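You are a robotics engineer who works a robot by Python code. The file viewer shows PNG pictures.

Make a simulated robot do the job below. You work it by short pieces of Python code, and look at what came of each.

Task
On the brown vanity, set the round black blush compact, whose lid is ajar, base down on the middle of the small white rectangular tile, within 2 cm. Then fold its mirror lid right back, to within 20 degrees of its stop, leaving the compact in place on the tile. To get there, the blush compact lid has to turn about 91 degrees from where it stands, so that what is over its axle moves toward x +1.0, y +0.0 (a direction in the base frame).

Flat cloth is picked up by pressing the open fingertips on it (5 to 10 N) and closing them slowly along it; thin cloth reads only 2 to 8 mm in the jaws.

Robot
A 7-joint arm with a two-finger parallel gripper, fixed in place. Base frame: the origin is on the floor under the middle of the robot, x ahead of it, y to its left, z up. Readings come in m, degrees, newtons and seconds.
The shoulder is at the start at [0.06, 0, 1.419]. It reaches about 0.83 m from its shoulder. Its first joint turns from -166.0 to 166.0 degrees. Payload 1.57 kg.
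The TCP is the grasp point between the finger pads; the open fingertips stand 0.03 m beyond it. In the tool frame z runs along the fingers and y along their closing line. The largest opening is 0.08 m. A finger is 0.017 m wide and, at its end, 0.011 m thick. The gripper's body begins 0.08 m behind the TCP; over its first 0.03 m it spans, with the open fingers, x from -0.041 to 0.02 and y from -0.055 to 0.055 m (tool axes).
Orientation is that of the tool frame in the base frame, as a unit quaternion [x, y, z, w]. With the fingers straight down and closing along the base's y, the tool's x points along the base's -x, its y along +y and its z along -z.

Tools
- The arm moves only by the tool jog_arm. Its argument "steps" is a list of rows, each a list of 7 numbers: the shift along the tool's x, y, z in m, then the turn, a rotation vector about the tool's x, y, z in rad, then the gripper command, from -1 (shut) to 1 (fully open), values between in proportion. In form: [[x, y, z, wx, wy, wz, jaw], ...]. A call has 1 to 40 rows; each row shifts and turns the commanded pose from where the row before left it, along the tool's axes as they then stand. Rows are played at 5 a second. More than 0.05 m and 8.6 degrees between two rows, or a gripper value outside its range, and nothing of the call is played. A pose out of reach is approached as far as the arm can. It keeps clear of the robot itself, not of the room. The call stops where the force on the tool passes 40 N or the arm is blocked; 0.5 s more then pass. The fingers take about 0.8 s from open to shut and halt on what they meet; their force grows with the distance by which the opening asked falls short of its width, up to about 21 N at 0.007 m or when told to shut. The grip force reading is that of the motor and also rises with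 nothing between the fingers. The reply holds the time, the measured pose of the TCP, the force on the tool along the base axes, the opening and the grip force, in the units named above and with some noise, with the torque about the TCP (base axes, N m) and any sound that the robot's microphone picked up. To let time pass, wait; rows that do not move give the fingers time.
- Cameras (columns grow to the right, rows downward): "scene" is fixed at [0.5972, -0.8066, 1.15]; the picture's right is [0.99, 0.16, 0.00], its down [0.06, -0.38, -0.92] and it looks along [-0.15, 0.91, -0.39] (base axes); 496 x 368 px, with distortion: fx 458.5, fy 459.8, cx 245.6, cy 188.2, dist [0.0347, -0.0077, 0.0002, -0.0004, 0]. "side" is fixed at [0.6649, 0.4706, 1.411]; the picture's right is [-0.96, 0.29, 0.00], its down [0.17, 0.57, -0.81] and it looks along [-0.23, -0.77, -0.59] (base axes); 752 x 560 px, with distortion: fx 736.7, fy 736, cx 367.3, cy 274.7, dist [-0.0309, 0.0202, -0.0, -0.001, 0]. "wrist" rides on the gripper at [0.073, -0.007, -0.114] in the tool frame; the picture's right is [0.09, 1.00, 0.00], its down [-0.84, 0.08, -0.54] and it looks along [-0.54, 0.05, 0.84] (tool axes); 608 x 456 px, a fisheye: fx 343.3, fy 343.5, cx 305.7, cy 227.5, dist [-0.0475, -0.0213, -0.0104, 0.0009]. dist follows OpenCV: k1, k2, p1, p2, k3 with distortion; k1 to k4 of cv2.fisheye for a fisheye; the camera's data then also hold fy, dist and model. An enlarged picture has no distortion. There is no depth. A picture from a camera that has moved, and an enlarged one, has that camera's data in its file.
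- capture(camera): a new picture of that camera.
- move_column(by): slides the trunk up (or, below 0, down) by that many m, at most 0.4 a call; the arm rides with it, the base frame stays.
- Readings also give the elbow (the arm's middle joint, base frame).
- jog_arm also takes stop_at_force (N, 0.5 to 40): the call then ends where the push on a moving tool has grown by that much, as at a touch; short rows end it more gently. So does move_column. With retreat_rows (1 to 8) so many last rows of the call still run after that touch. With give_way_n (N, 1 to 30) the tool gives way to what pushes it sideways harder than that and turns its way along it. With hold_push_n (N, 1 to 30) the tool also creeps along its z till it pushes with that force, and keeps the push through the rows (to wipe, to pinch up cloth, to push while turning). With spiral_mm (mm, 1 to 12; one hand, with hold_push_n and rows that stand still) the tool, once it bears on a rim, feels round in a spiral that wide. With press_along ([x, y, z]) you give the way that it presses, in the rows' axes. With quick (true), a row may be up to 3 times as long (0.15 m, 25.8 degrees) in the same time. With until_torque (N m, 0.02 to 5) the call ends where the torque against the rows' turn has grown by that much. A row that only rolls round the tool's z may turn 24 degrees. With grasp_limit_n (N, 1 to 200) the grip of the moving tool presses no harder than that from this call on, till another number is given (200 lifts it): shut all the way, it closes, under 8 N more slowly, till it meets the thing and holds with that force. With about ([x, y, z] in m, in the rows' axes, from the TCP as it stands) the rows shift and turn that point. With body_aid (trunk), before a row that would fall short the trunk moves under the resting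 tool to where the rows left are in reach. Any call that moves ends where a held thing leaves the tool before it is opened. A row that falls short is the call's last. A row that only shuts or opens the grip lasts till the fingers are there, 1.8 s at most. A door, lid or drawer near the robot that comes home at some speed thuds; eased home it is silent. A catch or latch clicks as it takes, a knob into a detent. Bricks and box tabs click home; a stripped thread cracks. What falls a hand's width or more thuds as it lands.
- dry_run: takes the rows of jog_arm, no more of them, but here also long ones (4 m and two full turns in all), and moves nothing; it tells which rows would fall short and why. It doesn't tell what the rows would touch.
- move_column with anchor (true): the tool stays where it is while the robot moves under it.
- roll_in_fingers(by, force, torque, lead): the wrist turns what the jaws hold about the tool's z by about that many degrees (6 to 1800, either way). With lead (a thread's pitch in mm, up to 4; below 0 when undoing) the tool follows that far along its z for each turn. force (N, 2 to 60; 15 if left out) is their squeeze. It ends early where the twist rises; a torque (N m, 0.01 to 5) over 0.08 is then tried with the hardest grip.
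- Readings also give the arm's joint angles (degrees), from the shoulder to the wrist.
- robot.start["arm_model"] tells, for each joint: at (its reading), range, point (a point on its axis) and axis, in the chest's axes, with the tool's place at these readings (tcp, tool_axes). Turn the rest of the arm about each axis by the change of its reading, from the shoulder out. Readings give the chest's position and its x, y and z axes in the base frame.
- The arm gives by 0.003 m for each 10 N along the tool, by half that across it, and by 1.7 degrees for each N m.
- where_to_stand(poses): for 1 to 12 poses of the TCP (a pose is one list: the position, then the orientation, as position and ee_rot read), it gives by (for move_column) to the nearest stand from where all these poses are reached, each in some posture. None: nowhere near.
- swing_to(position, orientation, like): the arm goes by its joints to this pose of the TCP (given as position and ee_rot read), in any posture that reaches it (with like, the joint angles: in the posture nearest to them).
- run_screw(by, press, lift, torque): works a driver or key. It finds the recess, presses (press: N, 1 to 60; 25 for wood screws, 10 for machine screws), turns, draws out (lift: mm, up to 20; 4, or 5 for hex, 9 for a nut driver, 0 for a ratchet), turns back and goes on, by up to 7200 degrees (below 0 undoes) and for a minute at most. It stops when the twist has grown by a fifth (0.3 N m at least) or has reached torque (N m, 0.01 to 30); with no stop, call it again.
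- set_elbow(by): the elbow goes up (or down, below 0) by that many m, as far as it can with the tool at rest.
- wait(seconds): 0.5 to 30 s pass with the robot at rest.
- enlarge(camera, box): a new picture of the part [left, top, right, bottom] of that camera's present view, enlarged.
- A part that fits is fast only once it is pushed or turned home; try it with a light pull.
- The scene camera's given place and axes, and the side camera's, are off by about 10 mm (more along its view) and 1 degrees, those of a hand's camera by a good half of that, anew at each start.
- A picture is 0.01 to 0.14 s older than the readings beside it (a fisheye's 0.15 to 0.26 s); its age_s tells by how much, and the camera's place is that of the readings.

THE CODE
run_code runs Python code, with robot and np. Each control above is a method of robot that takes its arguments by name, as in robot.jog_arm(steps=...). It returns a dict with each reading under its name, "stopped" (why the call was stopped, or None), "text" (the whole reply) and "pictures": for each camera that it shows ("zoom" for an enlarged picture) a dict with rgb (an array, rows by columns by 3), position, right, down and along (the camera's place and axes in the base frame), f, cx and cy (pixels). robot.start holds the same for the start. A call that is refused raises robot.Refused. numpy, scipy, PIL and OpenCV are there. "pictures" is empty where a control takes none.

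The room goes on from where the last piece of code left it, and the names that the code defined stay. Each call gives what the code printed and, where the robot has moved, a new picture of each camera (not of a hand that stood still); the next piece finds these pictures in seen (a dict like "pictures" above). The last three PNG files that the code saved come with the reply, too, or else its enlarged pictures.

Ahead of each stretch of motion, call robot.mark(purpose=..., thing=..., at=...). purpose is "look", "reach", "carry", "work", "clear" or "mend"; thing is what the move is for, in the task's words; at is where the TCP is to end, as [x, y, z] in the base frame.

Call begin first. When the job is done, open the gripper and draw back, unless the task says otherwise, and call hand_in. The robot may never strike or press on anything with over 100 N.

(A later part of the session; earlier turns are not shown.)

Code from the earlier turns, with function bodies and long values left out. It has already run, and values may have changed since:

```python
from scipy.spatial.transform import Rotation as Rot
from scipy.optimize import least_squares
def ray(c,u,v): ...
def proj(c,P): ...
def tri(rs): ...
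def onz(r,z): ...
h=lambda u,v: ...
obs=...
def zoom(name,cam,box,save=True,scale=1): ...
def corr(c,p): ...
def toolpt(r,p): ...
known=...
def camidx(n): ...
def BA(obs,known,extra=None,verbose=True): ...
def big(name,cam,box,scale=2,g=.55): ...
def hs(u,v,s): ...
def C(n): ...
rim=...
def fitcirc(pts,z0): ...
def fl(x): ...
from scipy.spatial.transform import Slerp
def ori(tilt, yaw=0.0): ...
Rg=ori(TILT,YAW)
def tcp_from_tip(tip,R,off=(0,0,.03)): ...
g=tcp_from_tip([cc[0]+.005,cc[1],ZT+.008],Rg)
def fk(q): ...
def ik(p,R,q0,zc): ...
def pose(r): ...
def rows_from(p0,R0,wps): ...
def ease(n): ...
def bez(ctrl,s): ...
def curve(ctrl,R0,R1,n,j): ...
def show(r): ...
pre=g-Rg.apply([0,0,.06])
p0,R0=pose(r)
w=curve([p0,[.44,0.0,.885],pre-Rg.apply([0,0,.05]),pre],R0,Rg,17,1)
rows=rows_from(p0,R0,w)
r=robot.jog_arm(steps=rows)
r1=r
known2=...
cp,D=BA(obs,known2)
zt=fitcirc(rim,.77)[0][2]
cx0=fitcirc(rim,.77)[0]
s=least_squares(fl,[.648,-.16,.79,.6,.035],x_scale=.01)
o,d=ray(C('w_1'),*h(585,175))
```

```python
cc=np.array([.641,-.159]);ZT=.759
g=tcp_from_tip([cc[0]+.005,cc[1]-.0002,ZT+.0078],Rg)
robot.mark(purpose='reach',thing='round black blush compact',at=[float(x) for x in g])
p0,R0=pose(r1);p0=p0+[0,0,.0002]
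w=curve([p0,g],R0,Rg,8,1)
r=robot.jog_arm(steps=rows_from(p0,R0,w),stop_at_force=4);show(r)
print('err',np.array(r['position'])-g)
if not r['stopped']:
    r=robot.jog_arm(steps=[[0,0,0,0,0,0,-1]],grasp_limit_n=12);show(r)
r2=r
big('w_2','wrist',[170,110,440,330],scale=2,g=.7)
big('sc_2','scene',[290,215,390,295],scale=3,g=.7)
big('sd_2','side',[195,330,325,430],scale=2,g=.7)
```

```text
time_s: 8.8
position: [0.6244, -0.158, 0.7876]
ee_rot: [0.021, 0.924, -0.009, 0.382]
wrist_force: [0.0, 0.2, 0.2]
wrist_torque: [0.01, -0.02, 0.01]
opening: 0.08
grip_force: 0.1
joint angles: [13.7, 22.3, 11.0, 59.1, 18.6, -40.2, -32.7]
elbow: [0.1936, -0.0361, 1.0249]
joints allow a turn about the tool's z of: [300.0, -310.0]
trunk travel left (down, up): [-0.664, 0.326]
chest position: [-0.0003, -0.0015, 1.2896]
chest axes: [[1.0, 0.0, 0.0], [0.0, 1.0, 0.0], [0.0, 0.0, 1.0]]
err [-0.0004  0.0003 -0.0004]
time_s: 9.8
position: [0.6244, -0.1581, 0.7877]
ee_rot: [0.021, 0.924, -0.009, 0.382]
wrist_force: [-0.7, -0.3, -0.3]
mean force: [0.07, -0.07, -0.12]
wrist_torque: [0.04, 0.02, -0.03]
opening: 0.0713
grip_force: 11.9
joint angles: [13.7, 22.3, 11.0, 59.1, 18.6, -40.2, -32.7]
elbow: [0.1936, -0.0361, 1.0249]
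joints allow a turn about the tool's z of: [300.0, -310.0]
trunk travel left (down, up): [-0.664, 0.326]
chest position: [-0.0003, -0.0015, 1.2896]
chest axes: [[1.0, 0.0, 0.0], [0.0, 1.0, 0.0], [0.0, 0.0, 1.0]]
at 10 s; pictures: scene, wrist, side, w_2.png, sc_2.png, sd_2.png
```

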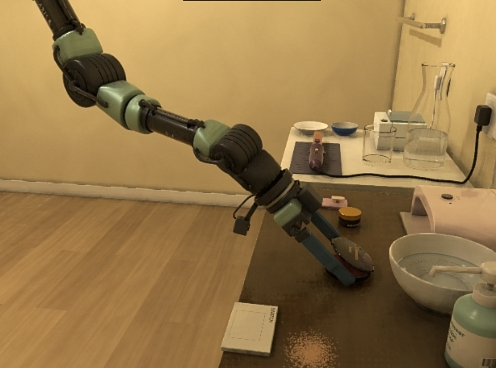

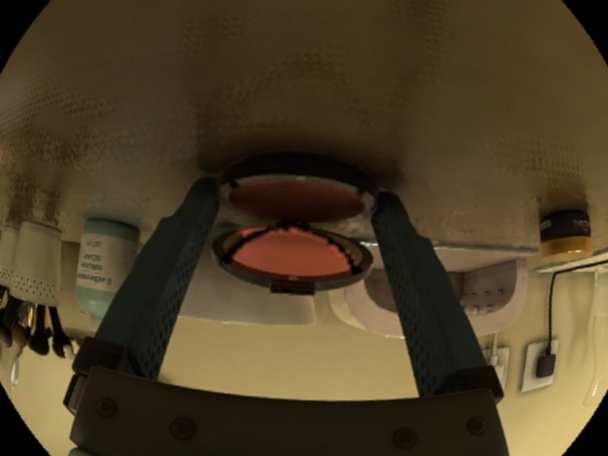

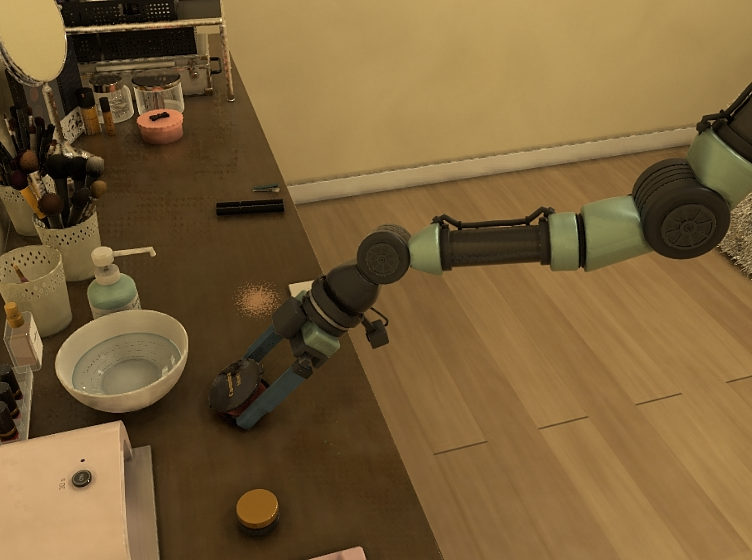

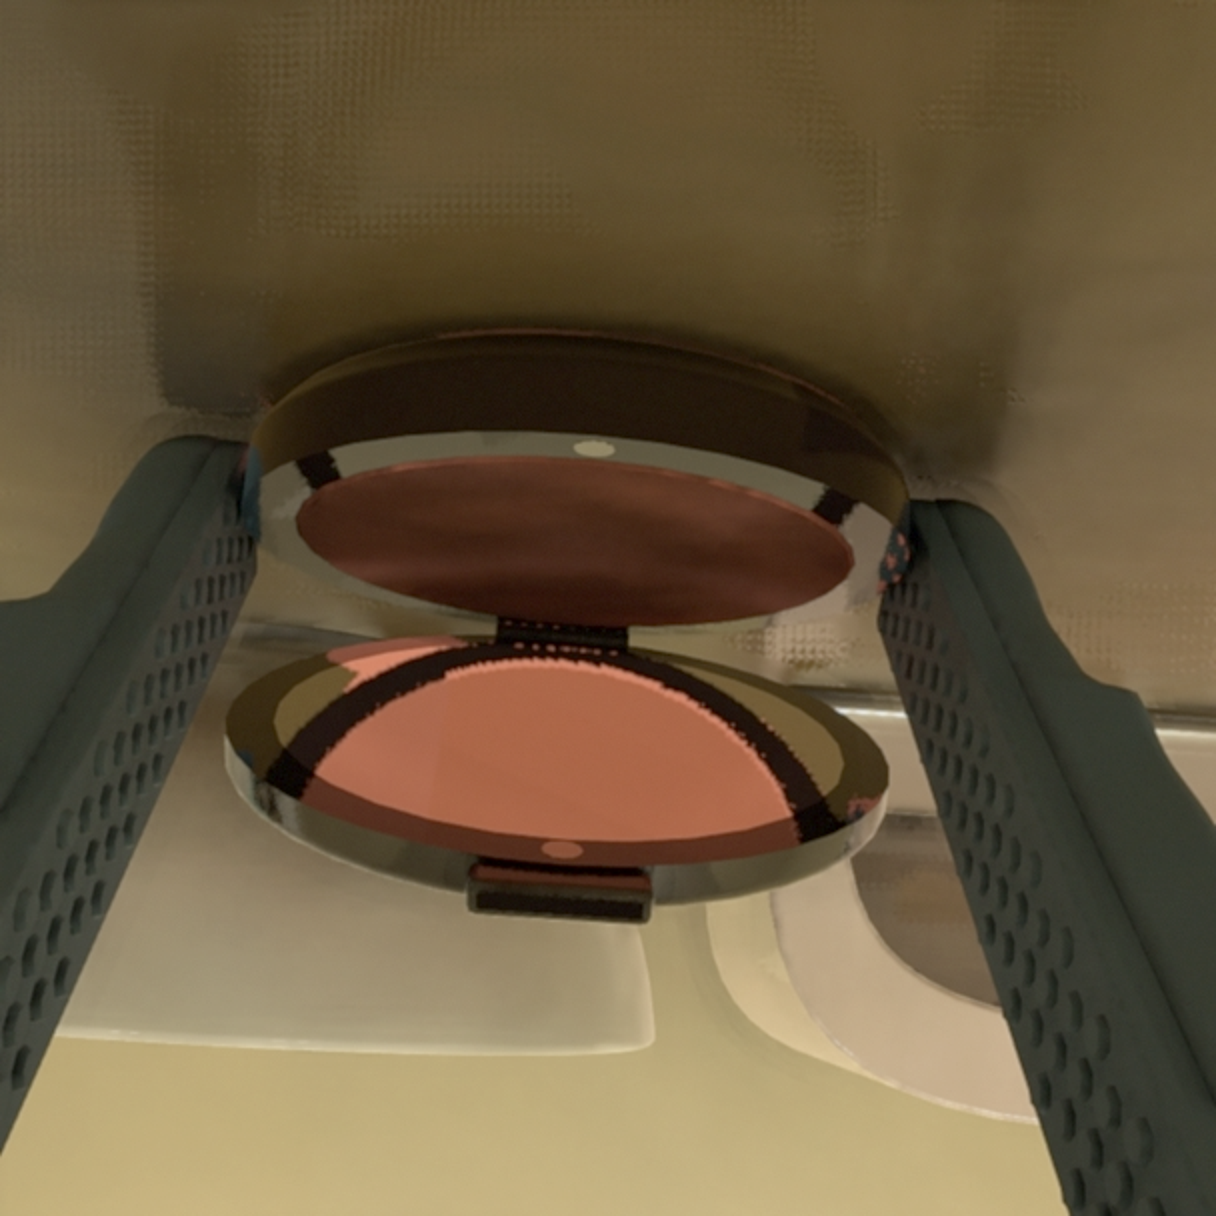

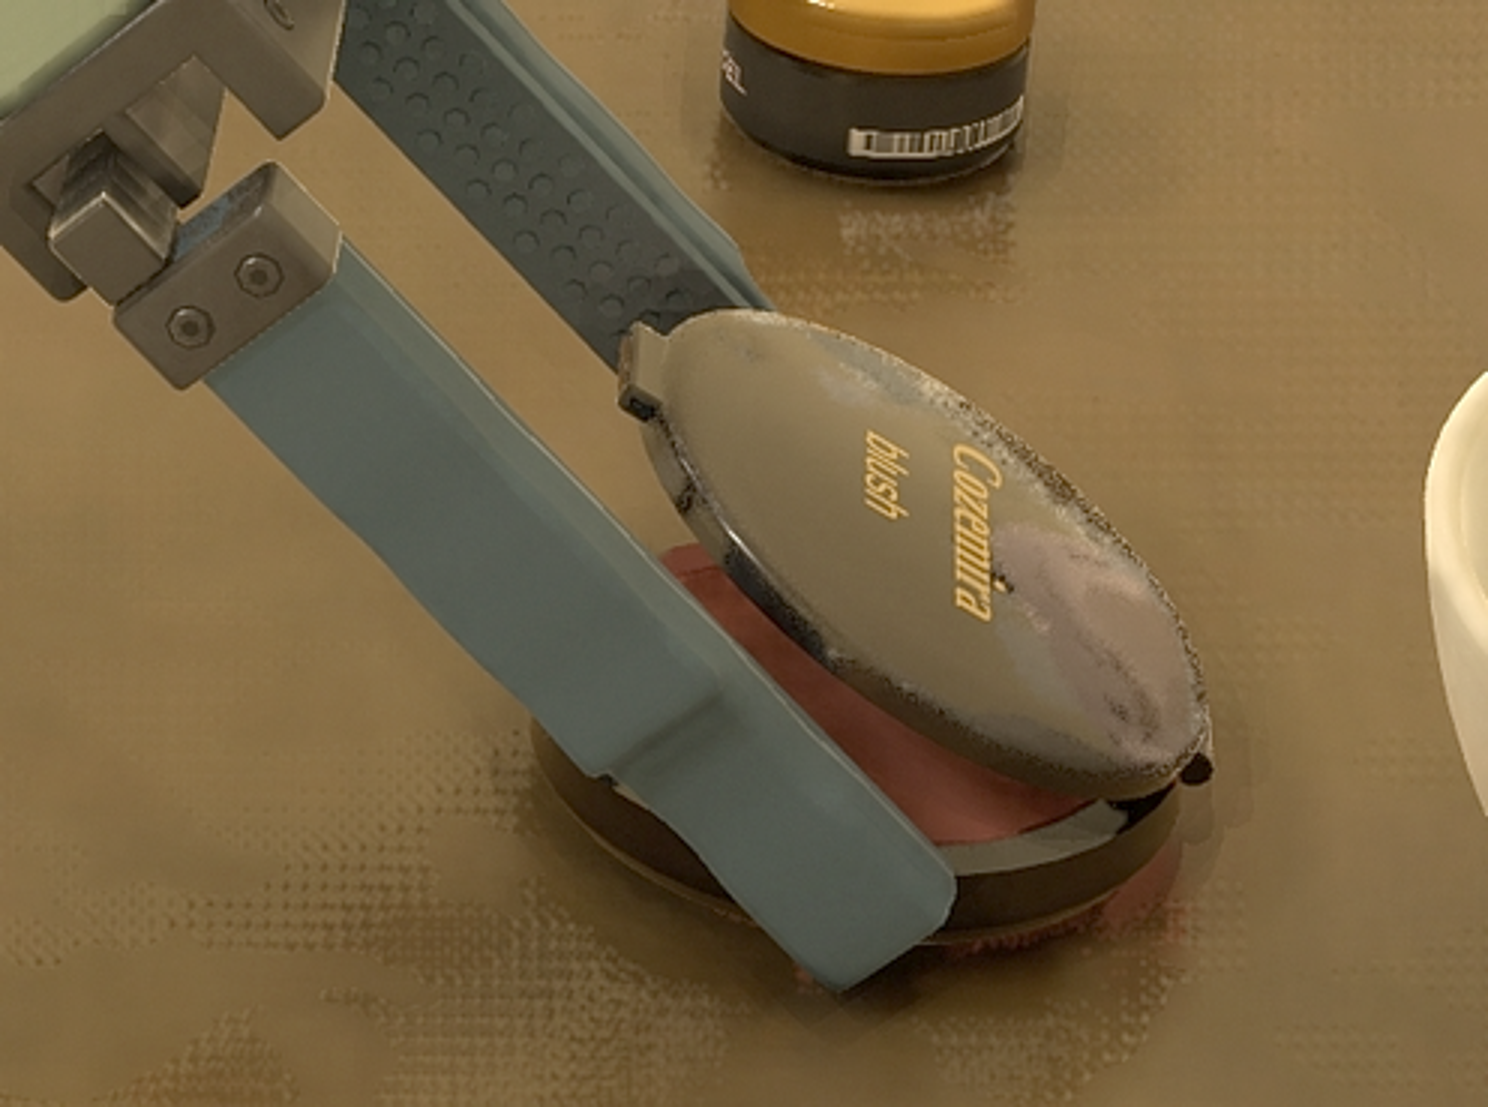

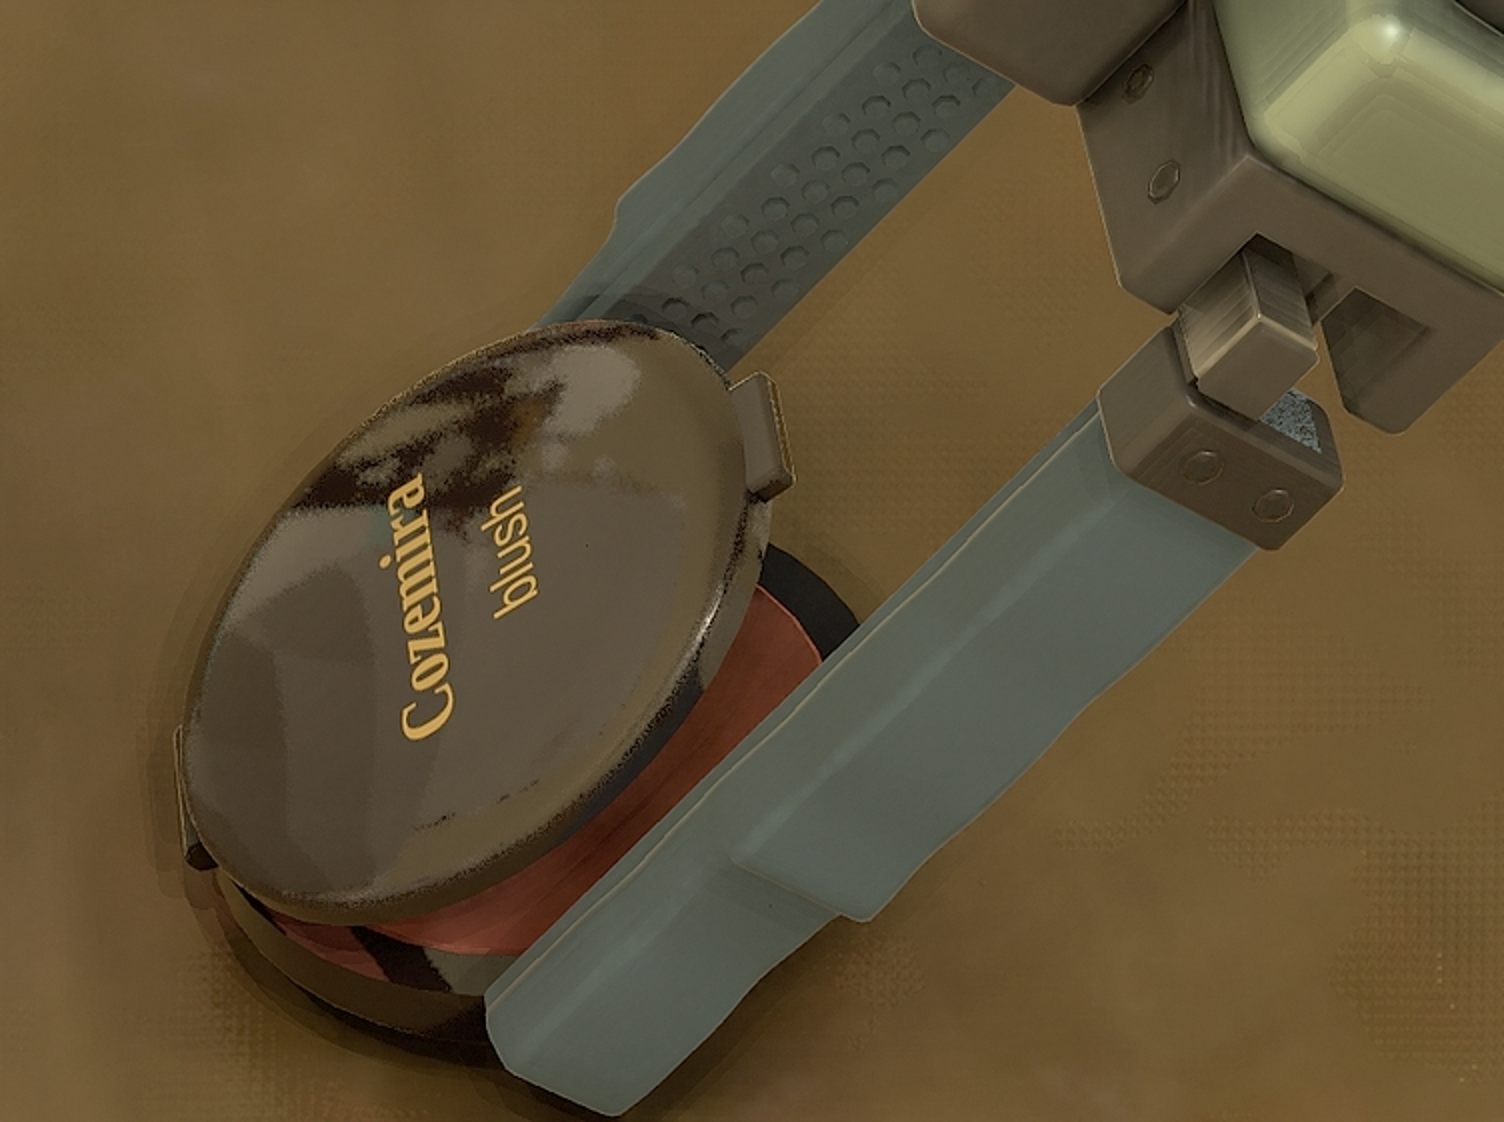

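```python
Rp=ori(45,0)
off=Rg.inv().apply(np.r_[cc,ZT]-g)   # compact's bottom centre in the tool frame
tile=np.array([.514,-.318,.7653])
pl=tile+[-.004,0,0]-Rp.apply(off)
robot.mark(purpose='carry',thing='round black blush compact',at=[float(x) for x in pl])
ab=pl+[0,0,.010]
w=curve([g,g+[0,0,.06],ab+[0,0,.05],ab],Rg,Rp,16,-1)
r=robot.jog_arm(steps=rows_from(g,Rg,w));show(r);r3=r
print('err',np.array(r['position'])-ab)
big('w_3','wrist',[170,110,440,330],scale=2,g=.7)
big('sc_3','scene',[200,275,310,365],scale=3,g=.7)
big('sd_3','side',[255,240,385,340],scale=2,g=.7)
```

```text
time_s: 13.5
position: [0.4937, -0.3181, 0.8058]
ee_rot: [-0.002, 0.924, 0.0, 0.383]
wrist_force: [0.1, -1.0, 0.1]
wrist_torque: [0.01, 0.0, -0.03]
opening: 0.0712
grip_force: 12.5
joint angles: [35.7, 19.3, 19.5, 67.5, 33.9, -62.0, -65.7]
elbow: [0.1556, -0.0811, 1.0155]
joints allow a turn about the tool's z of: [300.0, -110.0]
trunk travel left (down, up): [-0.664, 0.326]
chest position: [-0.0003, -0.0015, 1.2896]
chest axes: [[1.0, 0.0, 0.0], [0.0, 1.0, 0.0], [0.0, 0.0, 1.0]]
err [-0.0001 -0.0001  0.0015]
at 13 s; pictures: scene, wrist, side, w_3.png, sc_3.png, sd_3.png
```

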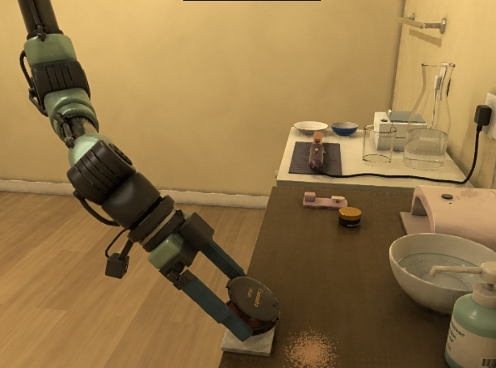

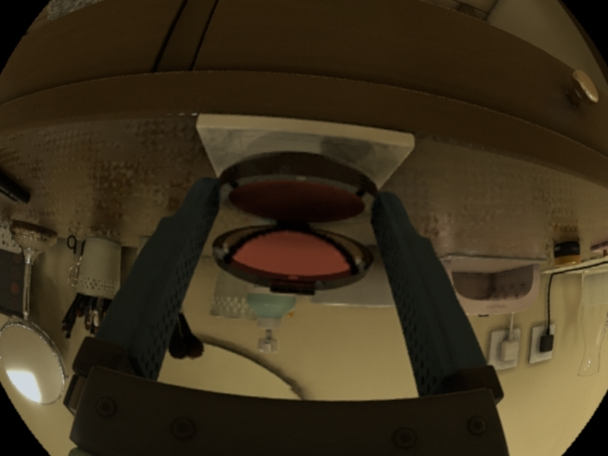

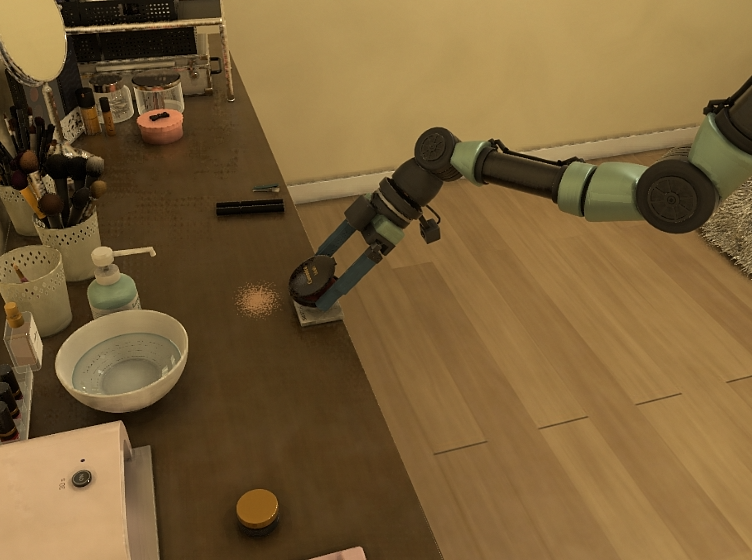

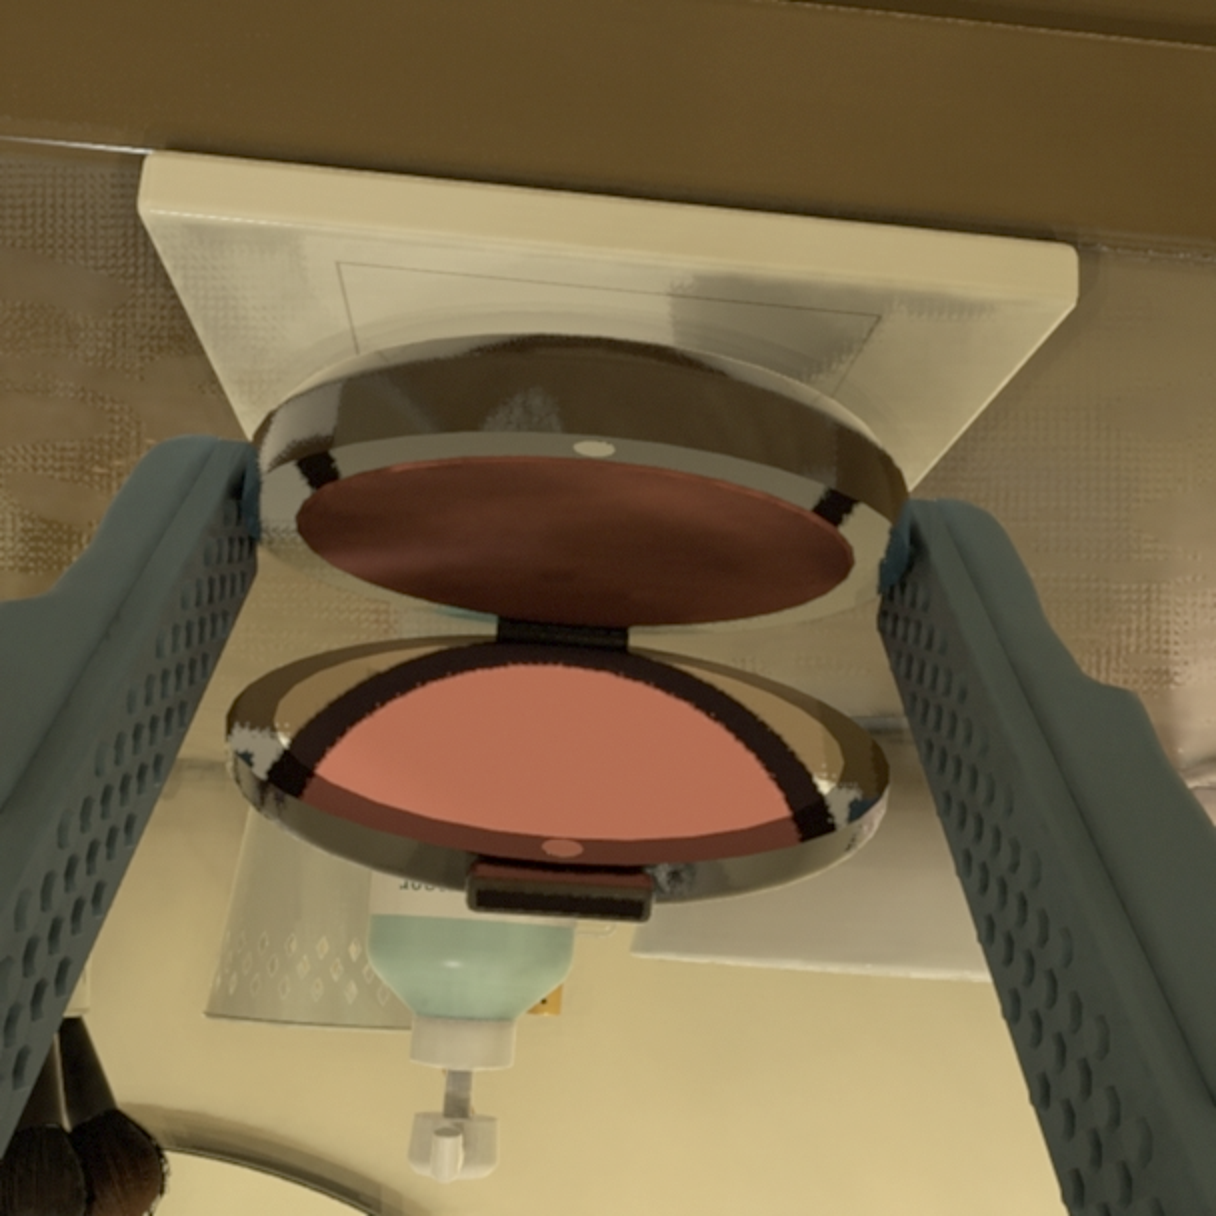

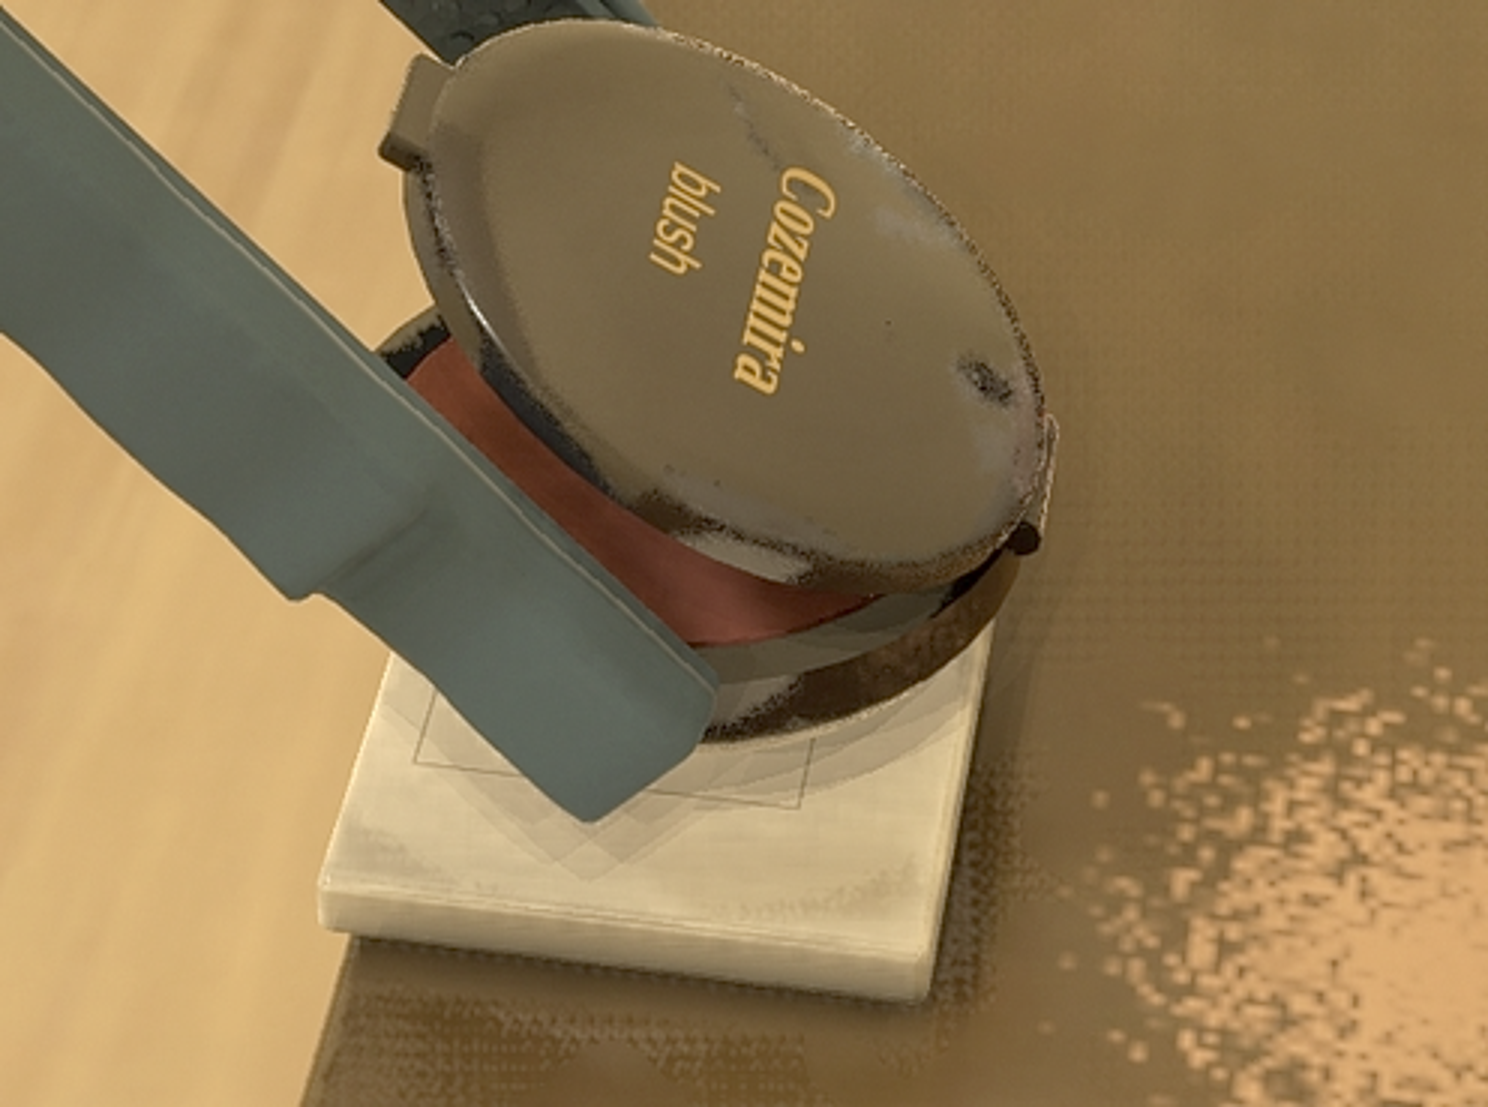

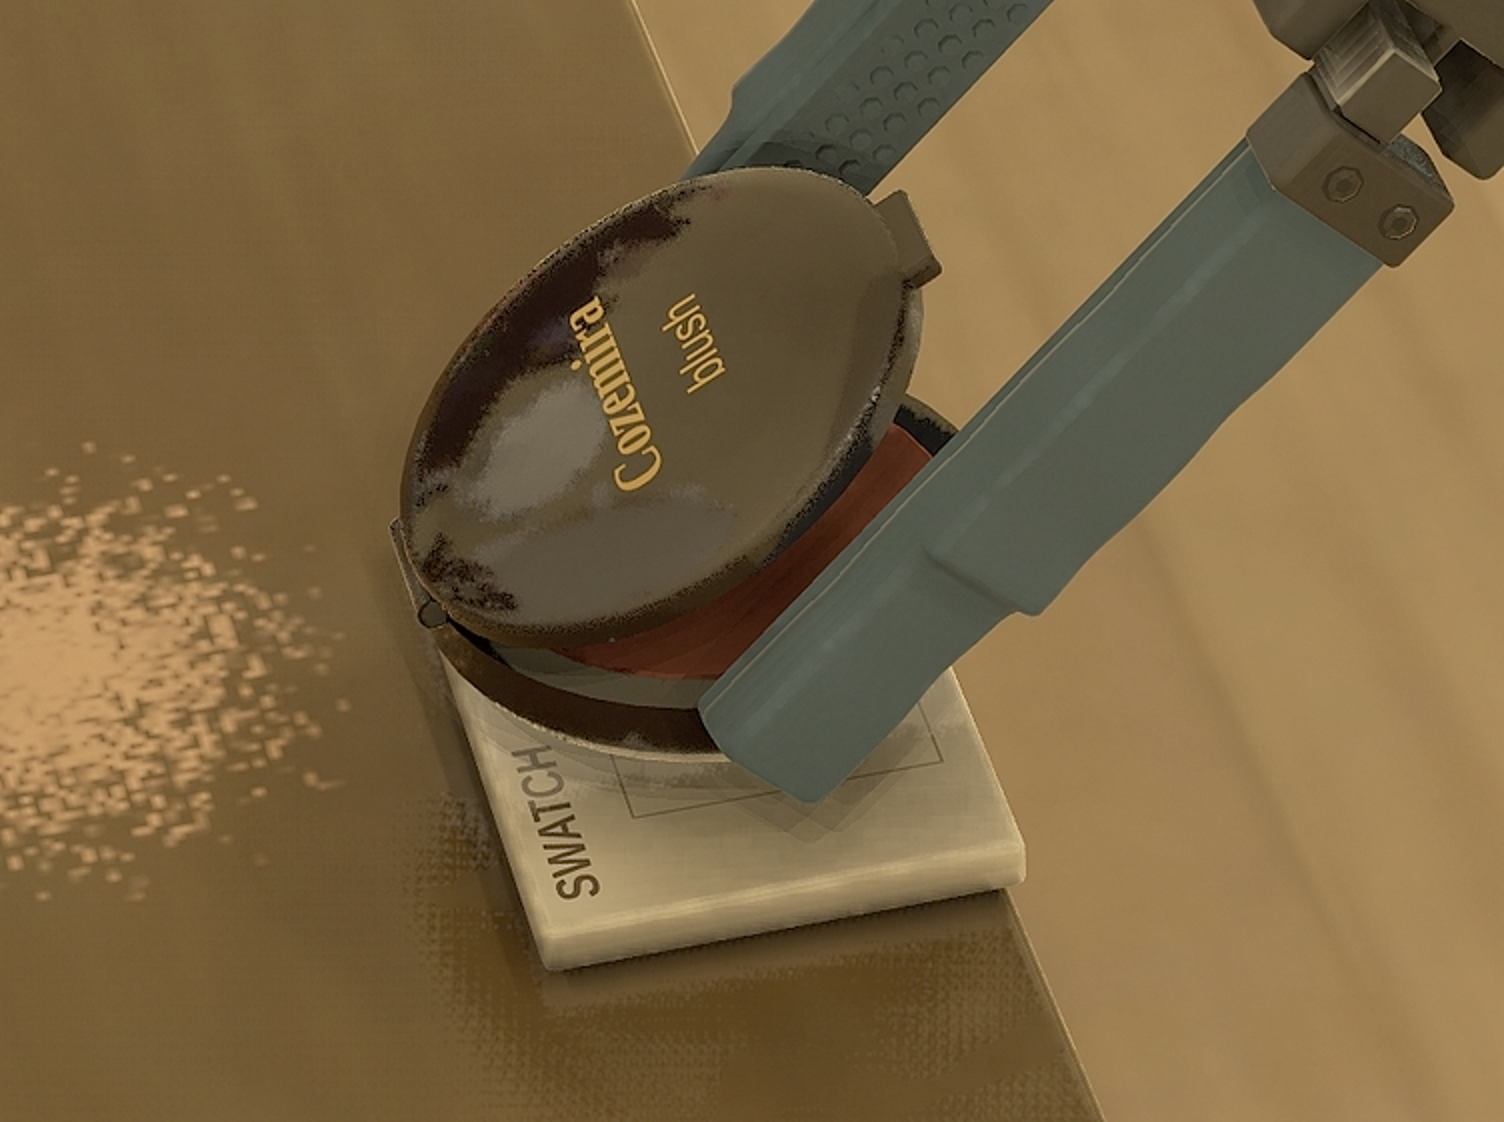

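```python
for k,p in [('sq00',(338,262)),('sq01',(881,316))]: print(k,onz(ray(C('w_3'),*h(*p)),.7655),D[k])
p0,R0=pose(r3)
w=[(p0+[0,0,-z],R0,-1) for z in (.003,.006,.008,.0095,.011,.012,.013,.014,.015,.016)]
r=robot.jog_arm(steps=rows_from(p0,R0,w),stop_at_force=2.5);show(r);r4=r
print('vs planned',np.array(r['position'])-pl)
big('w_4','wrist',[170,110,440,330],scale=2,g=.7)
big('sc_4','scene',[200,275,310,365],scale=3,g=.7)
```

```text
sq00 [ 0.4904 -0.3436  0.7655] [ 0.4899 -0.3452  0.7654]
sq01 [ 0.4912 -0.29    0.7655] [ 0.4902 -0.2915  0.7655]
time_s: 15.3
position: [0.4944, -0.3187, 0.7959]
ee_rot: [-0.002, 0.923, 0.0, 0.384]
wrist_force: [-0.1, -0.4, 0.4]
wrist_torque: [0.03, -0.01, 0.01]
opening: 0.0712
grip_force: 12.3
joint angles: [35.8, 19.6, 19.5, 65.2, 34.6, -60.4, -67.1]
elbow: [0.1557, -0.0853, 1.0179]
joints allow a turn about the tool's z of: [310.0, -110.0]
trunk travel left (down, up): [-0.665, 0.325]
chest position: [-0.0004, -0.0015, 1.2896]
chest axes: [[1.0, 0.0, 0.0001], [0.0, 1.0, 0.0], [-0.0001, 0.0, 1.0]]
stopped in row 7: the force on the tool changed by as much as was asked; the commanded pose now lies on the row's line, as far along as the tool got
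vs planned [ 0.0006 -0.0007  0.0016]
at 15 s; pictures: scene, wrist, side, w_4.png, sc_4.png
```

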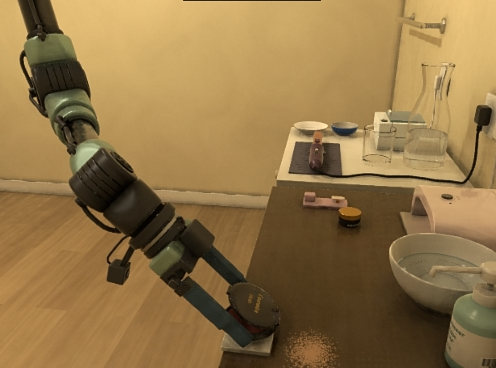

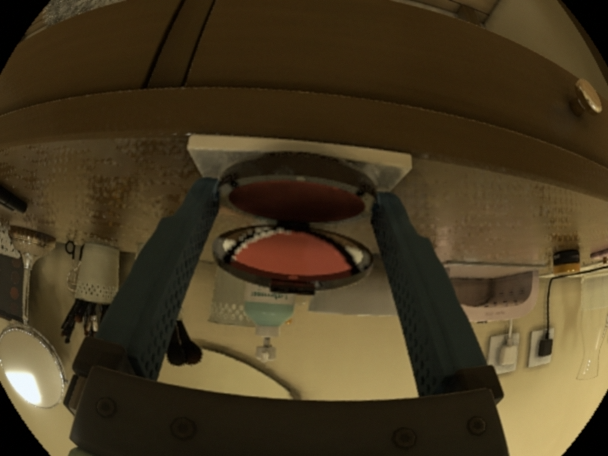

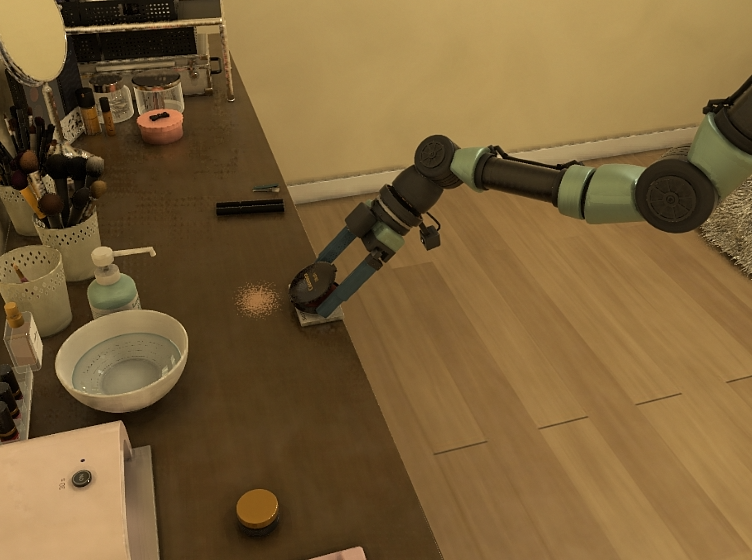

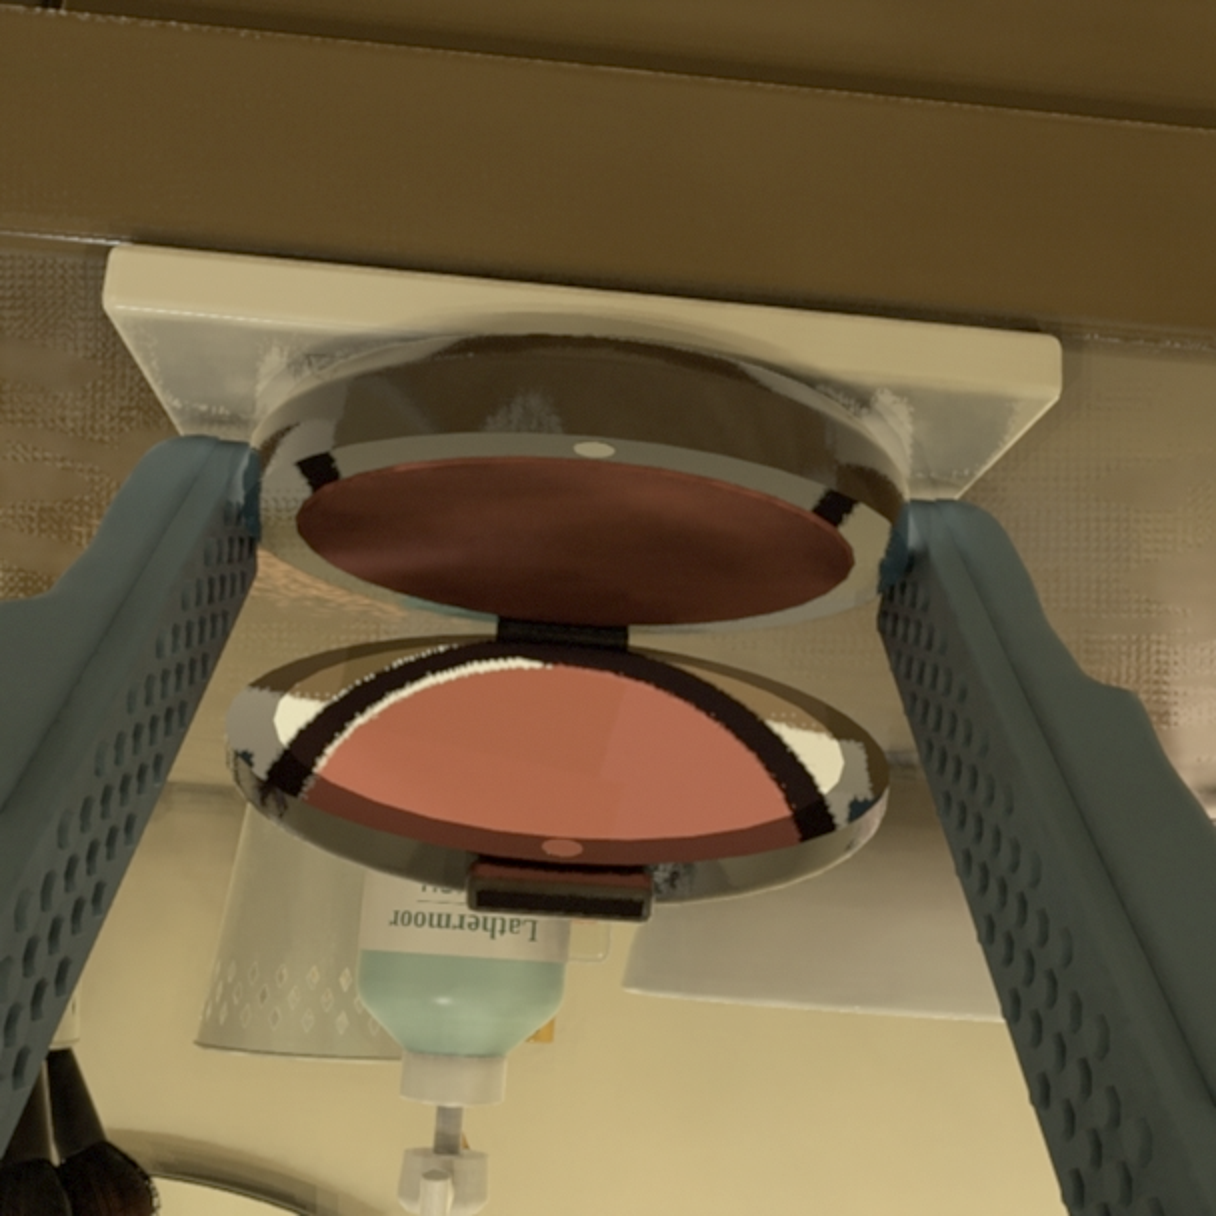

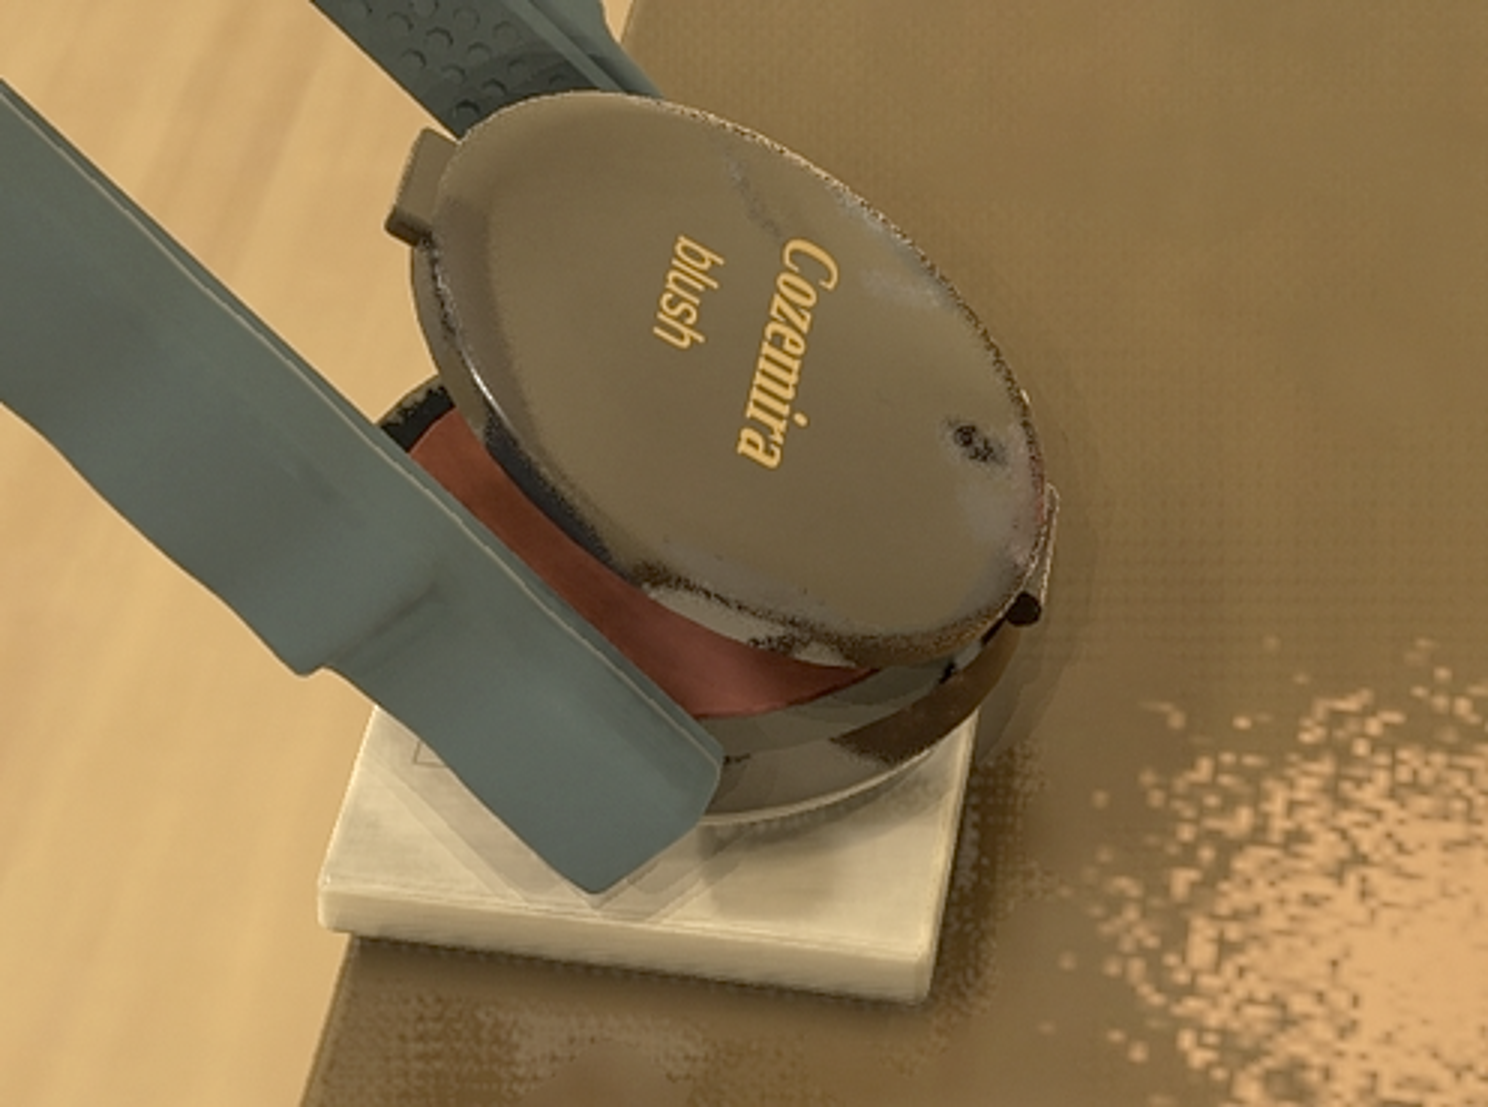

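```python
p0,R0=pose(r4)
ctr=p0+R0.apply(off);print('compact bottom centre',ctr)
H=np.array([ctr[0]+.0368,ctr[1],.7772])
UO=np.array([-.0082,0,.0297])
def arc(th,rad): 
    t=np.radians(th);return H+rad*np.array([-np.cos(t),0,np.sin(t)])-Rp.apply(UO)
RAD=.067
a0=arc(18,RAD)
robot.mark(purpose='clear',thing='round black blush compact',at=[float(x) for x in p0+[0,0,-.0008]])
p1=p0+[0,0,-.0008]
r=robot.jog_arm(steps=rows_from(p0,R0,[(p1,R0,-1),(p1,R0,1)]));show(r)
robot.mark(purpose='reach',thing='blush compact lid',at=[float(x) for x in a0])
w=curve([p1,p1+[-.012,0,.011],a0],R0,Rp,7,1)
js=[1,1,1,1,.7,.2,-.4]
w=[(P,Q,j) for (P,Q,_),j in zip(w,js)]+[(a0,Rp,-1)]
for P,Q,j in w: print(P+Q.apply(UO),P+Q.apply([.0085,0,.03]),j)
r=robot.jog_arm(steps=rows_from(p1,R0,w));show(r);r5=r
print('err',np.array(r['position'])-a0)
big('w_5','wrist',[170,110,440,330],scale=2,g=.7)
big('sc_5','scene',[195,270,305,360],scale=3,g=.7)
big('sd_5','side',[255,240,385,340],scale=2,g=.7)
```

```text
compact bottom centre [ 0.5107 -0.3187  0.7669]
time_s: 16.0
position: [0.4925, -0.3172, 0.7939]
ee_rot: [-0.001, 0.923, 0.0, 0.384]
wrist_force: [0.0, 0.2, 0.4]
wrist_torque: [0.03, 0.02, 0.02]
opening: 0.0802
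grip_force: 0.0
joint angles: [35.9, 19.5, 19.6, 65.1, 34.7, -60.4, -67.4]
elbow: [0.1557, -0.0853, 1.0179]
joints allow a turn about the tool's z of: [300.0, -110.0]
trunk travel left (down, up): [-0.665, 0.325]
chest position: [-0.0003, -0.0015, 1.2896]
chest axes: [[1.0, 0.0, 0.0], [0.0, 1.0, 0.0], [0.0, 0.0, 1.0]]
[ 0.52   -0.3186  0.7811] [ 0.5085 -0.3187  0.769 ] 1
[ 0.5162 -0.3186  0.784 ] [ 0.5047 -0.3187  0.7719] 1
[ 0.5099 -0.3187  0.7879] [ 0.4983 -0.3187  0.7759] 1
[ 0.5015 -0.3187  0.7919] [ 0.49   -0.3187  0.7799] 1
[ 0.4929 -0.3187  0.7951] [ 0.4813 -0.3187  0.7831] 0.7
[ 0.4863 -0.3187  0.7972] [ 0.4747 -0.3187  0.7852] 0.2
[ 0.4838 -0.3187  0.7979] [ 0.4722 -0.3187  0.7859] -0.4
[ 0.4838 -0.3187  0.7979] [ 0.4722 -0.3187  0.7859] -1
time_s: 20.3
position: [0.4573, -0.317, 0.8135]
ee_rot: [0.002, 0.924, 0.002, 0.381]
wrist_force: [0.8, -0.6, -0.2]
wrist_torque: [0.02, -0.01, -0.01]
opening: 0.0001
grip_force: 12.1
joint angles: [37.0, 13.8, 20.5, 76.8, 35.1, -67.2, -65.2]
elbow: [0.132, -0.0692, 1.007]
joints allow a turn about the tool's z of: [310.0, -110.0]
trunk travel left (down, up): [-0.665, 0.325]
chest position: [-0.0003, -0.0015, 1.2896]
chest axes: [[1.0, 0.0, 0.0], [0.0, 1.0, 0.0], [0.0, 0.0, 1.0]]
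err [0.0003 0.0017 0.0004]
at 20 s; pictures: scene, wrist, side, w_5.png, sc_5.png, sd_5.png
```

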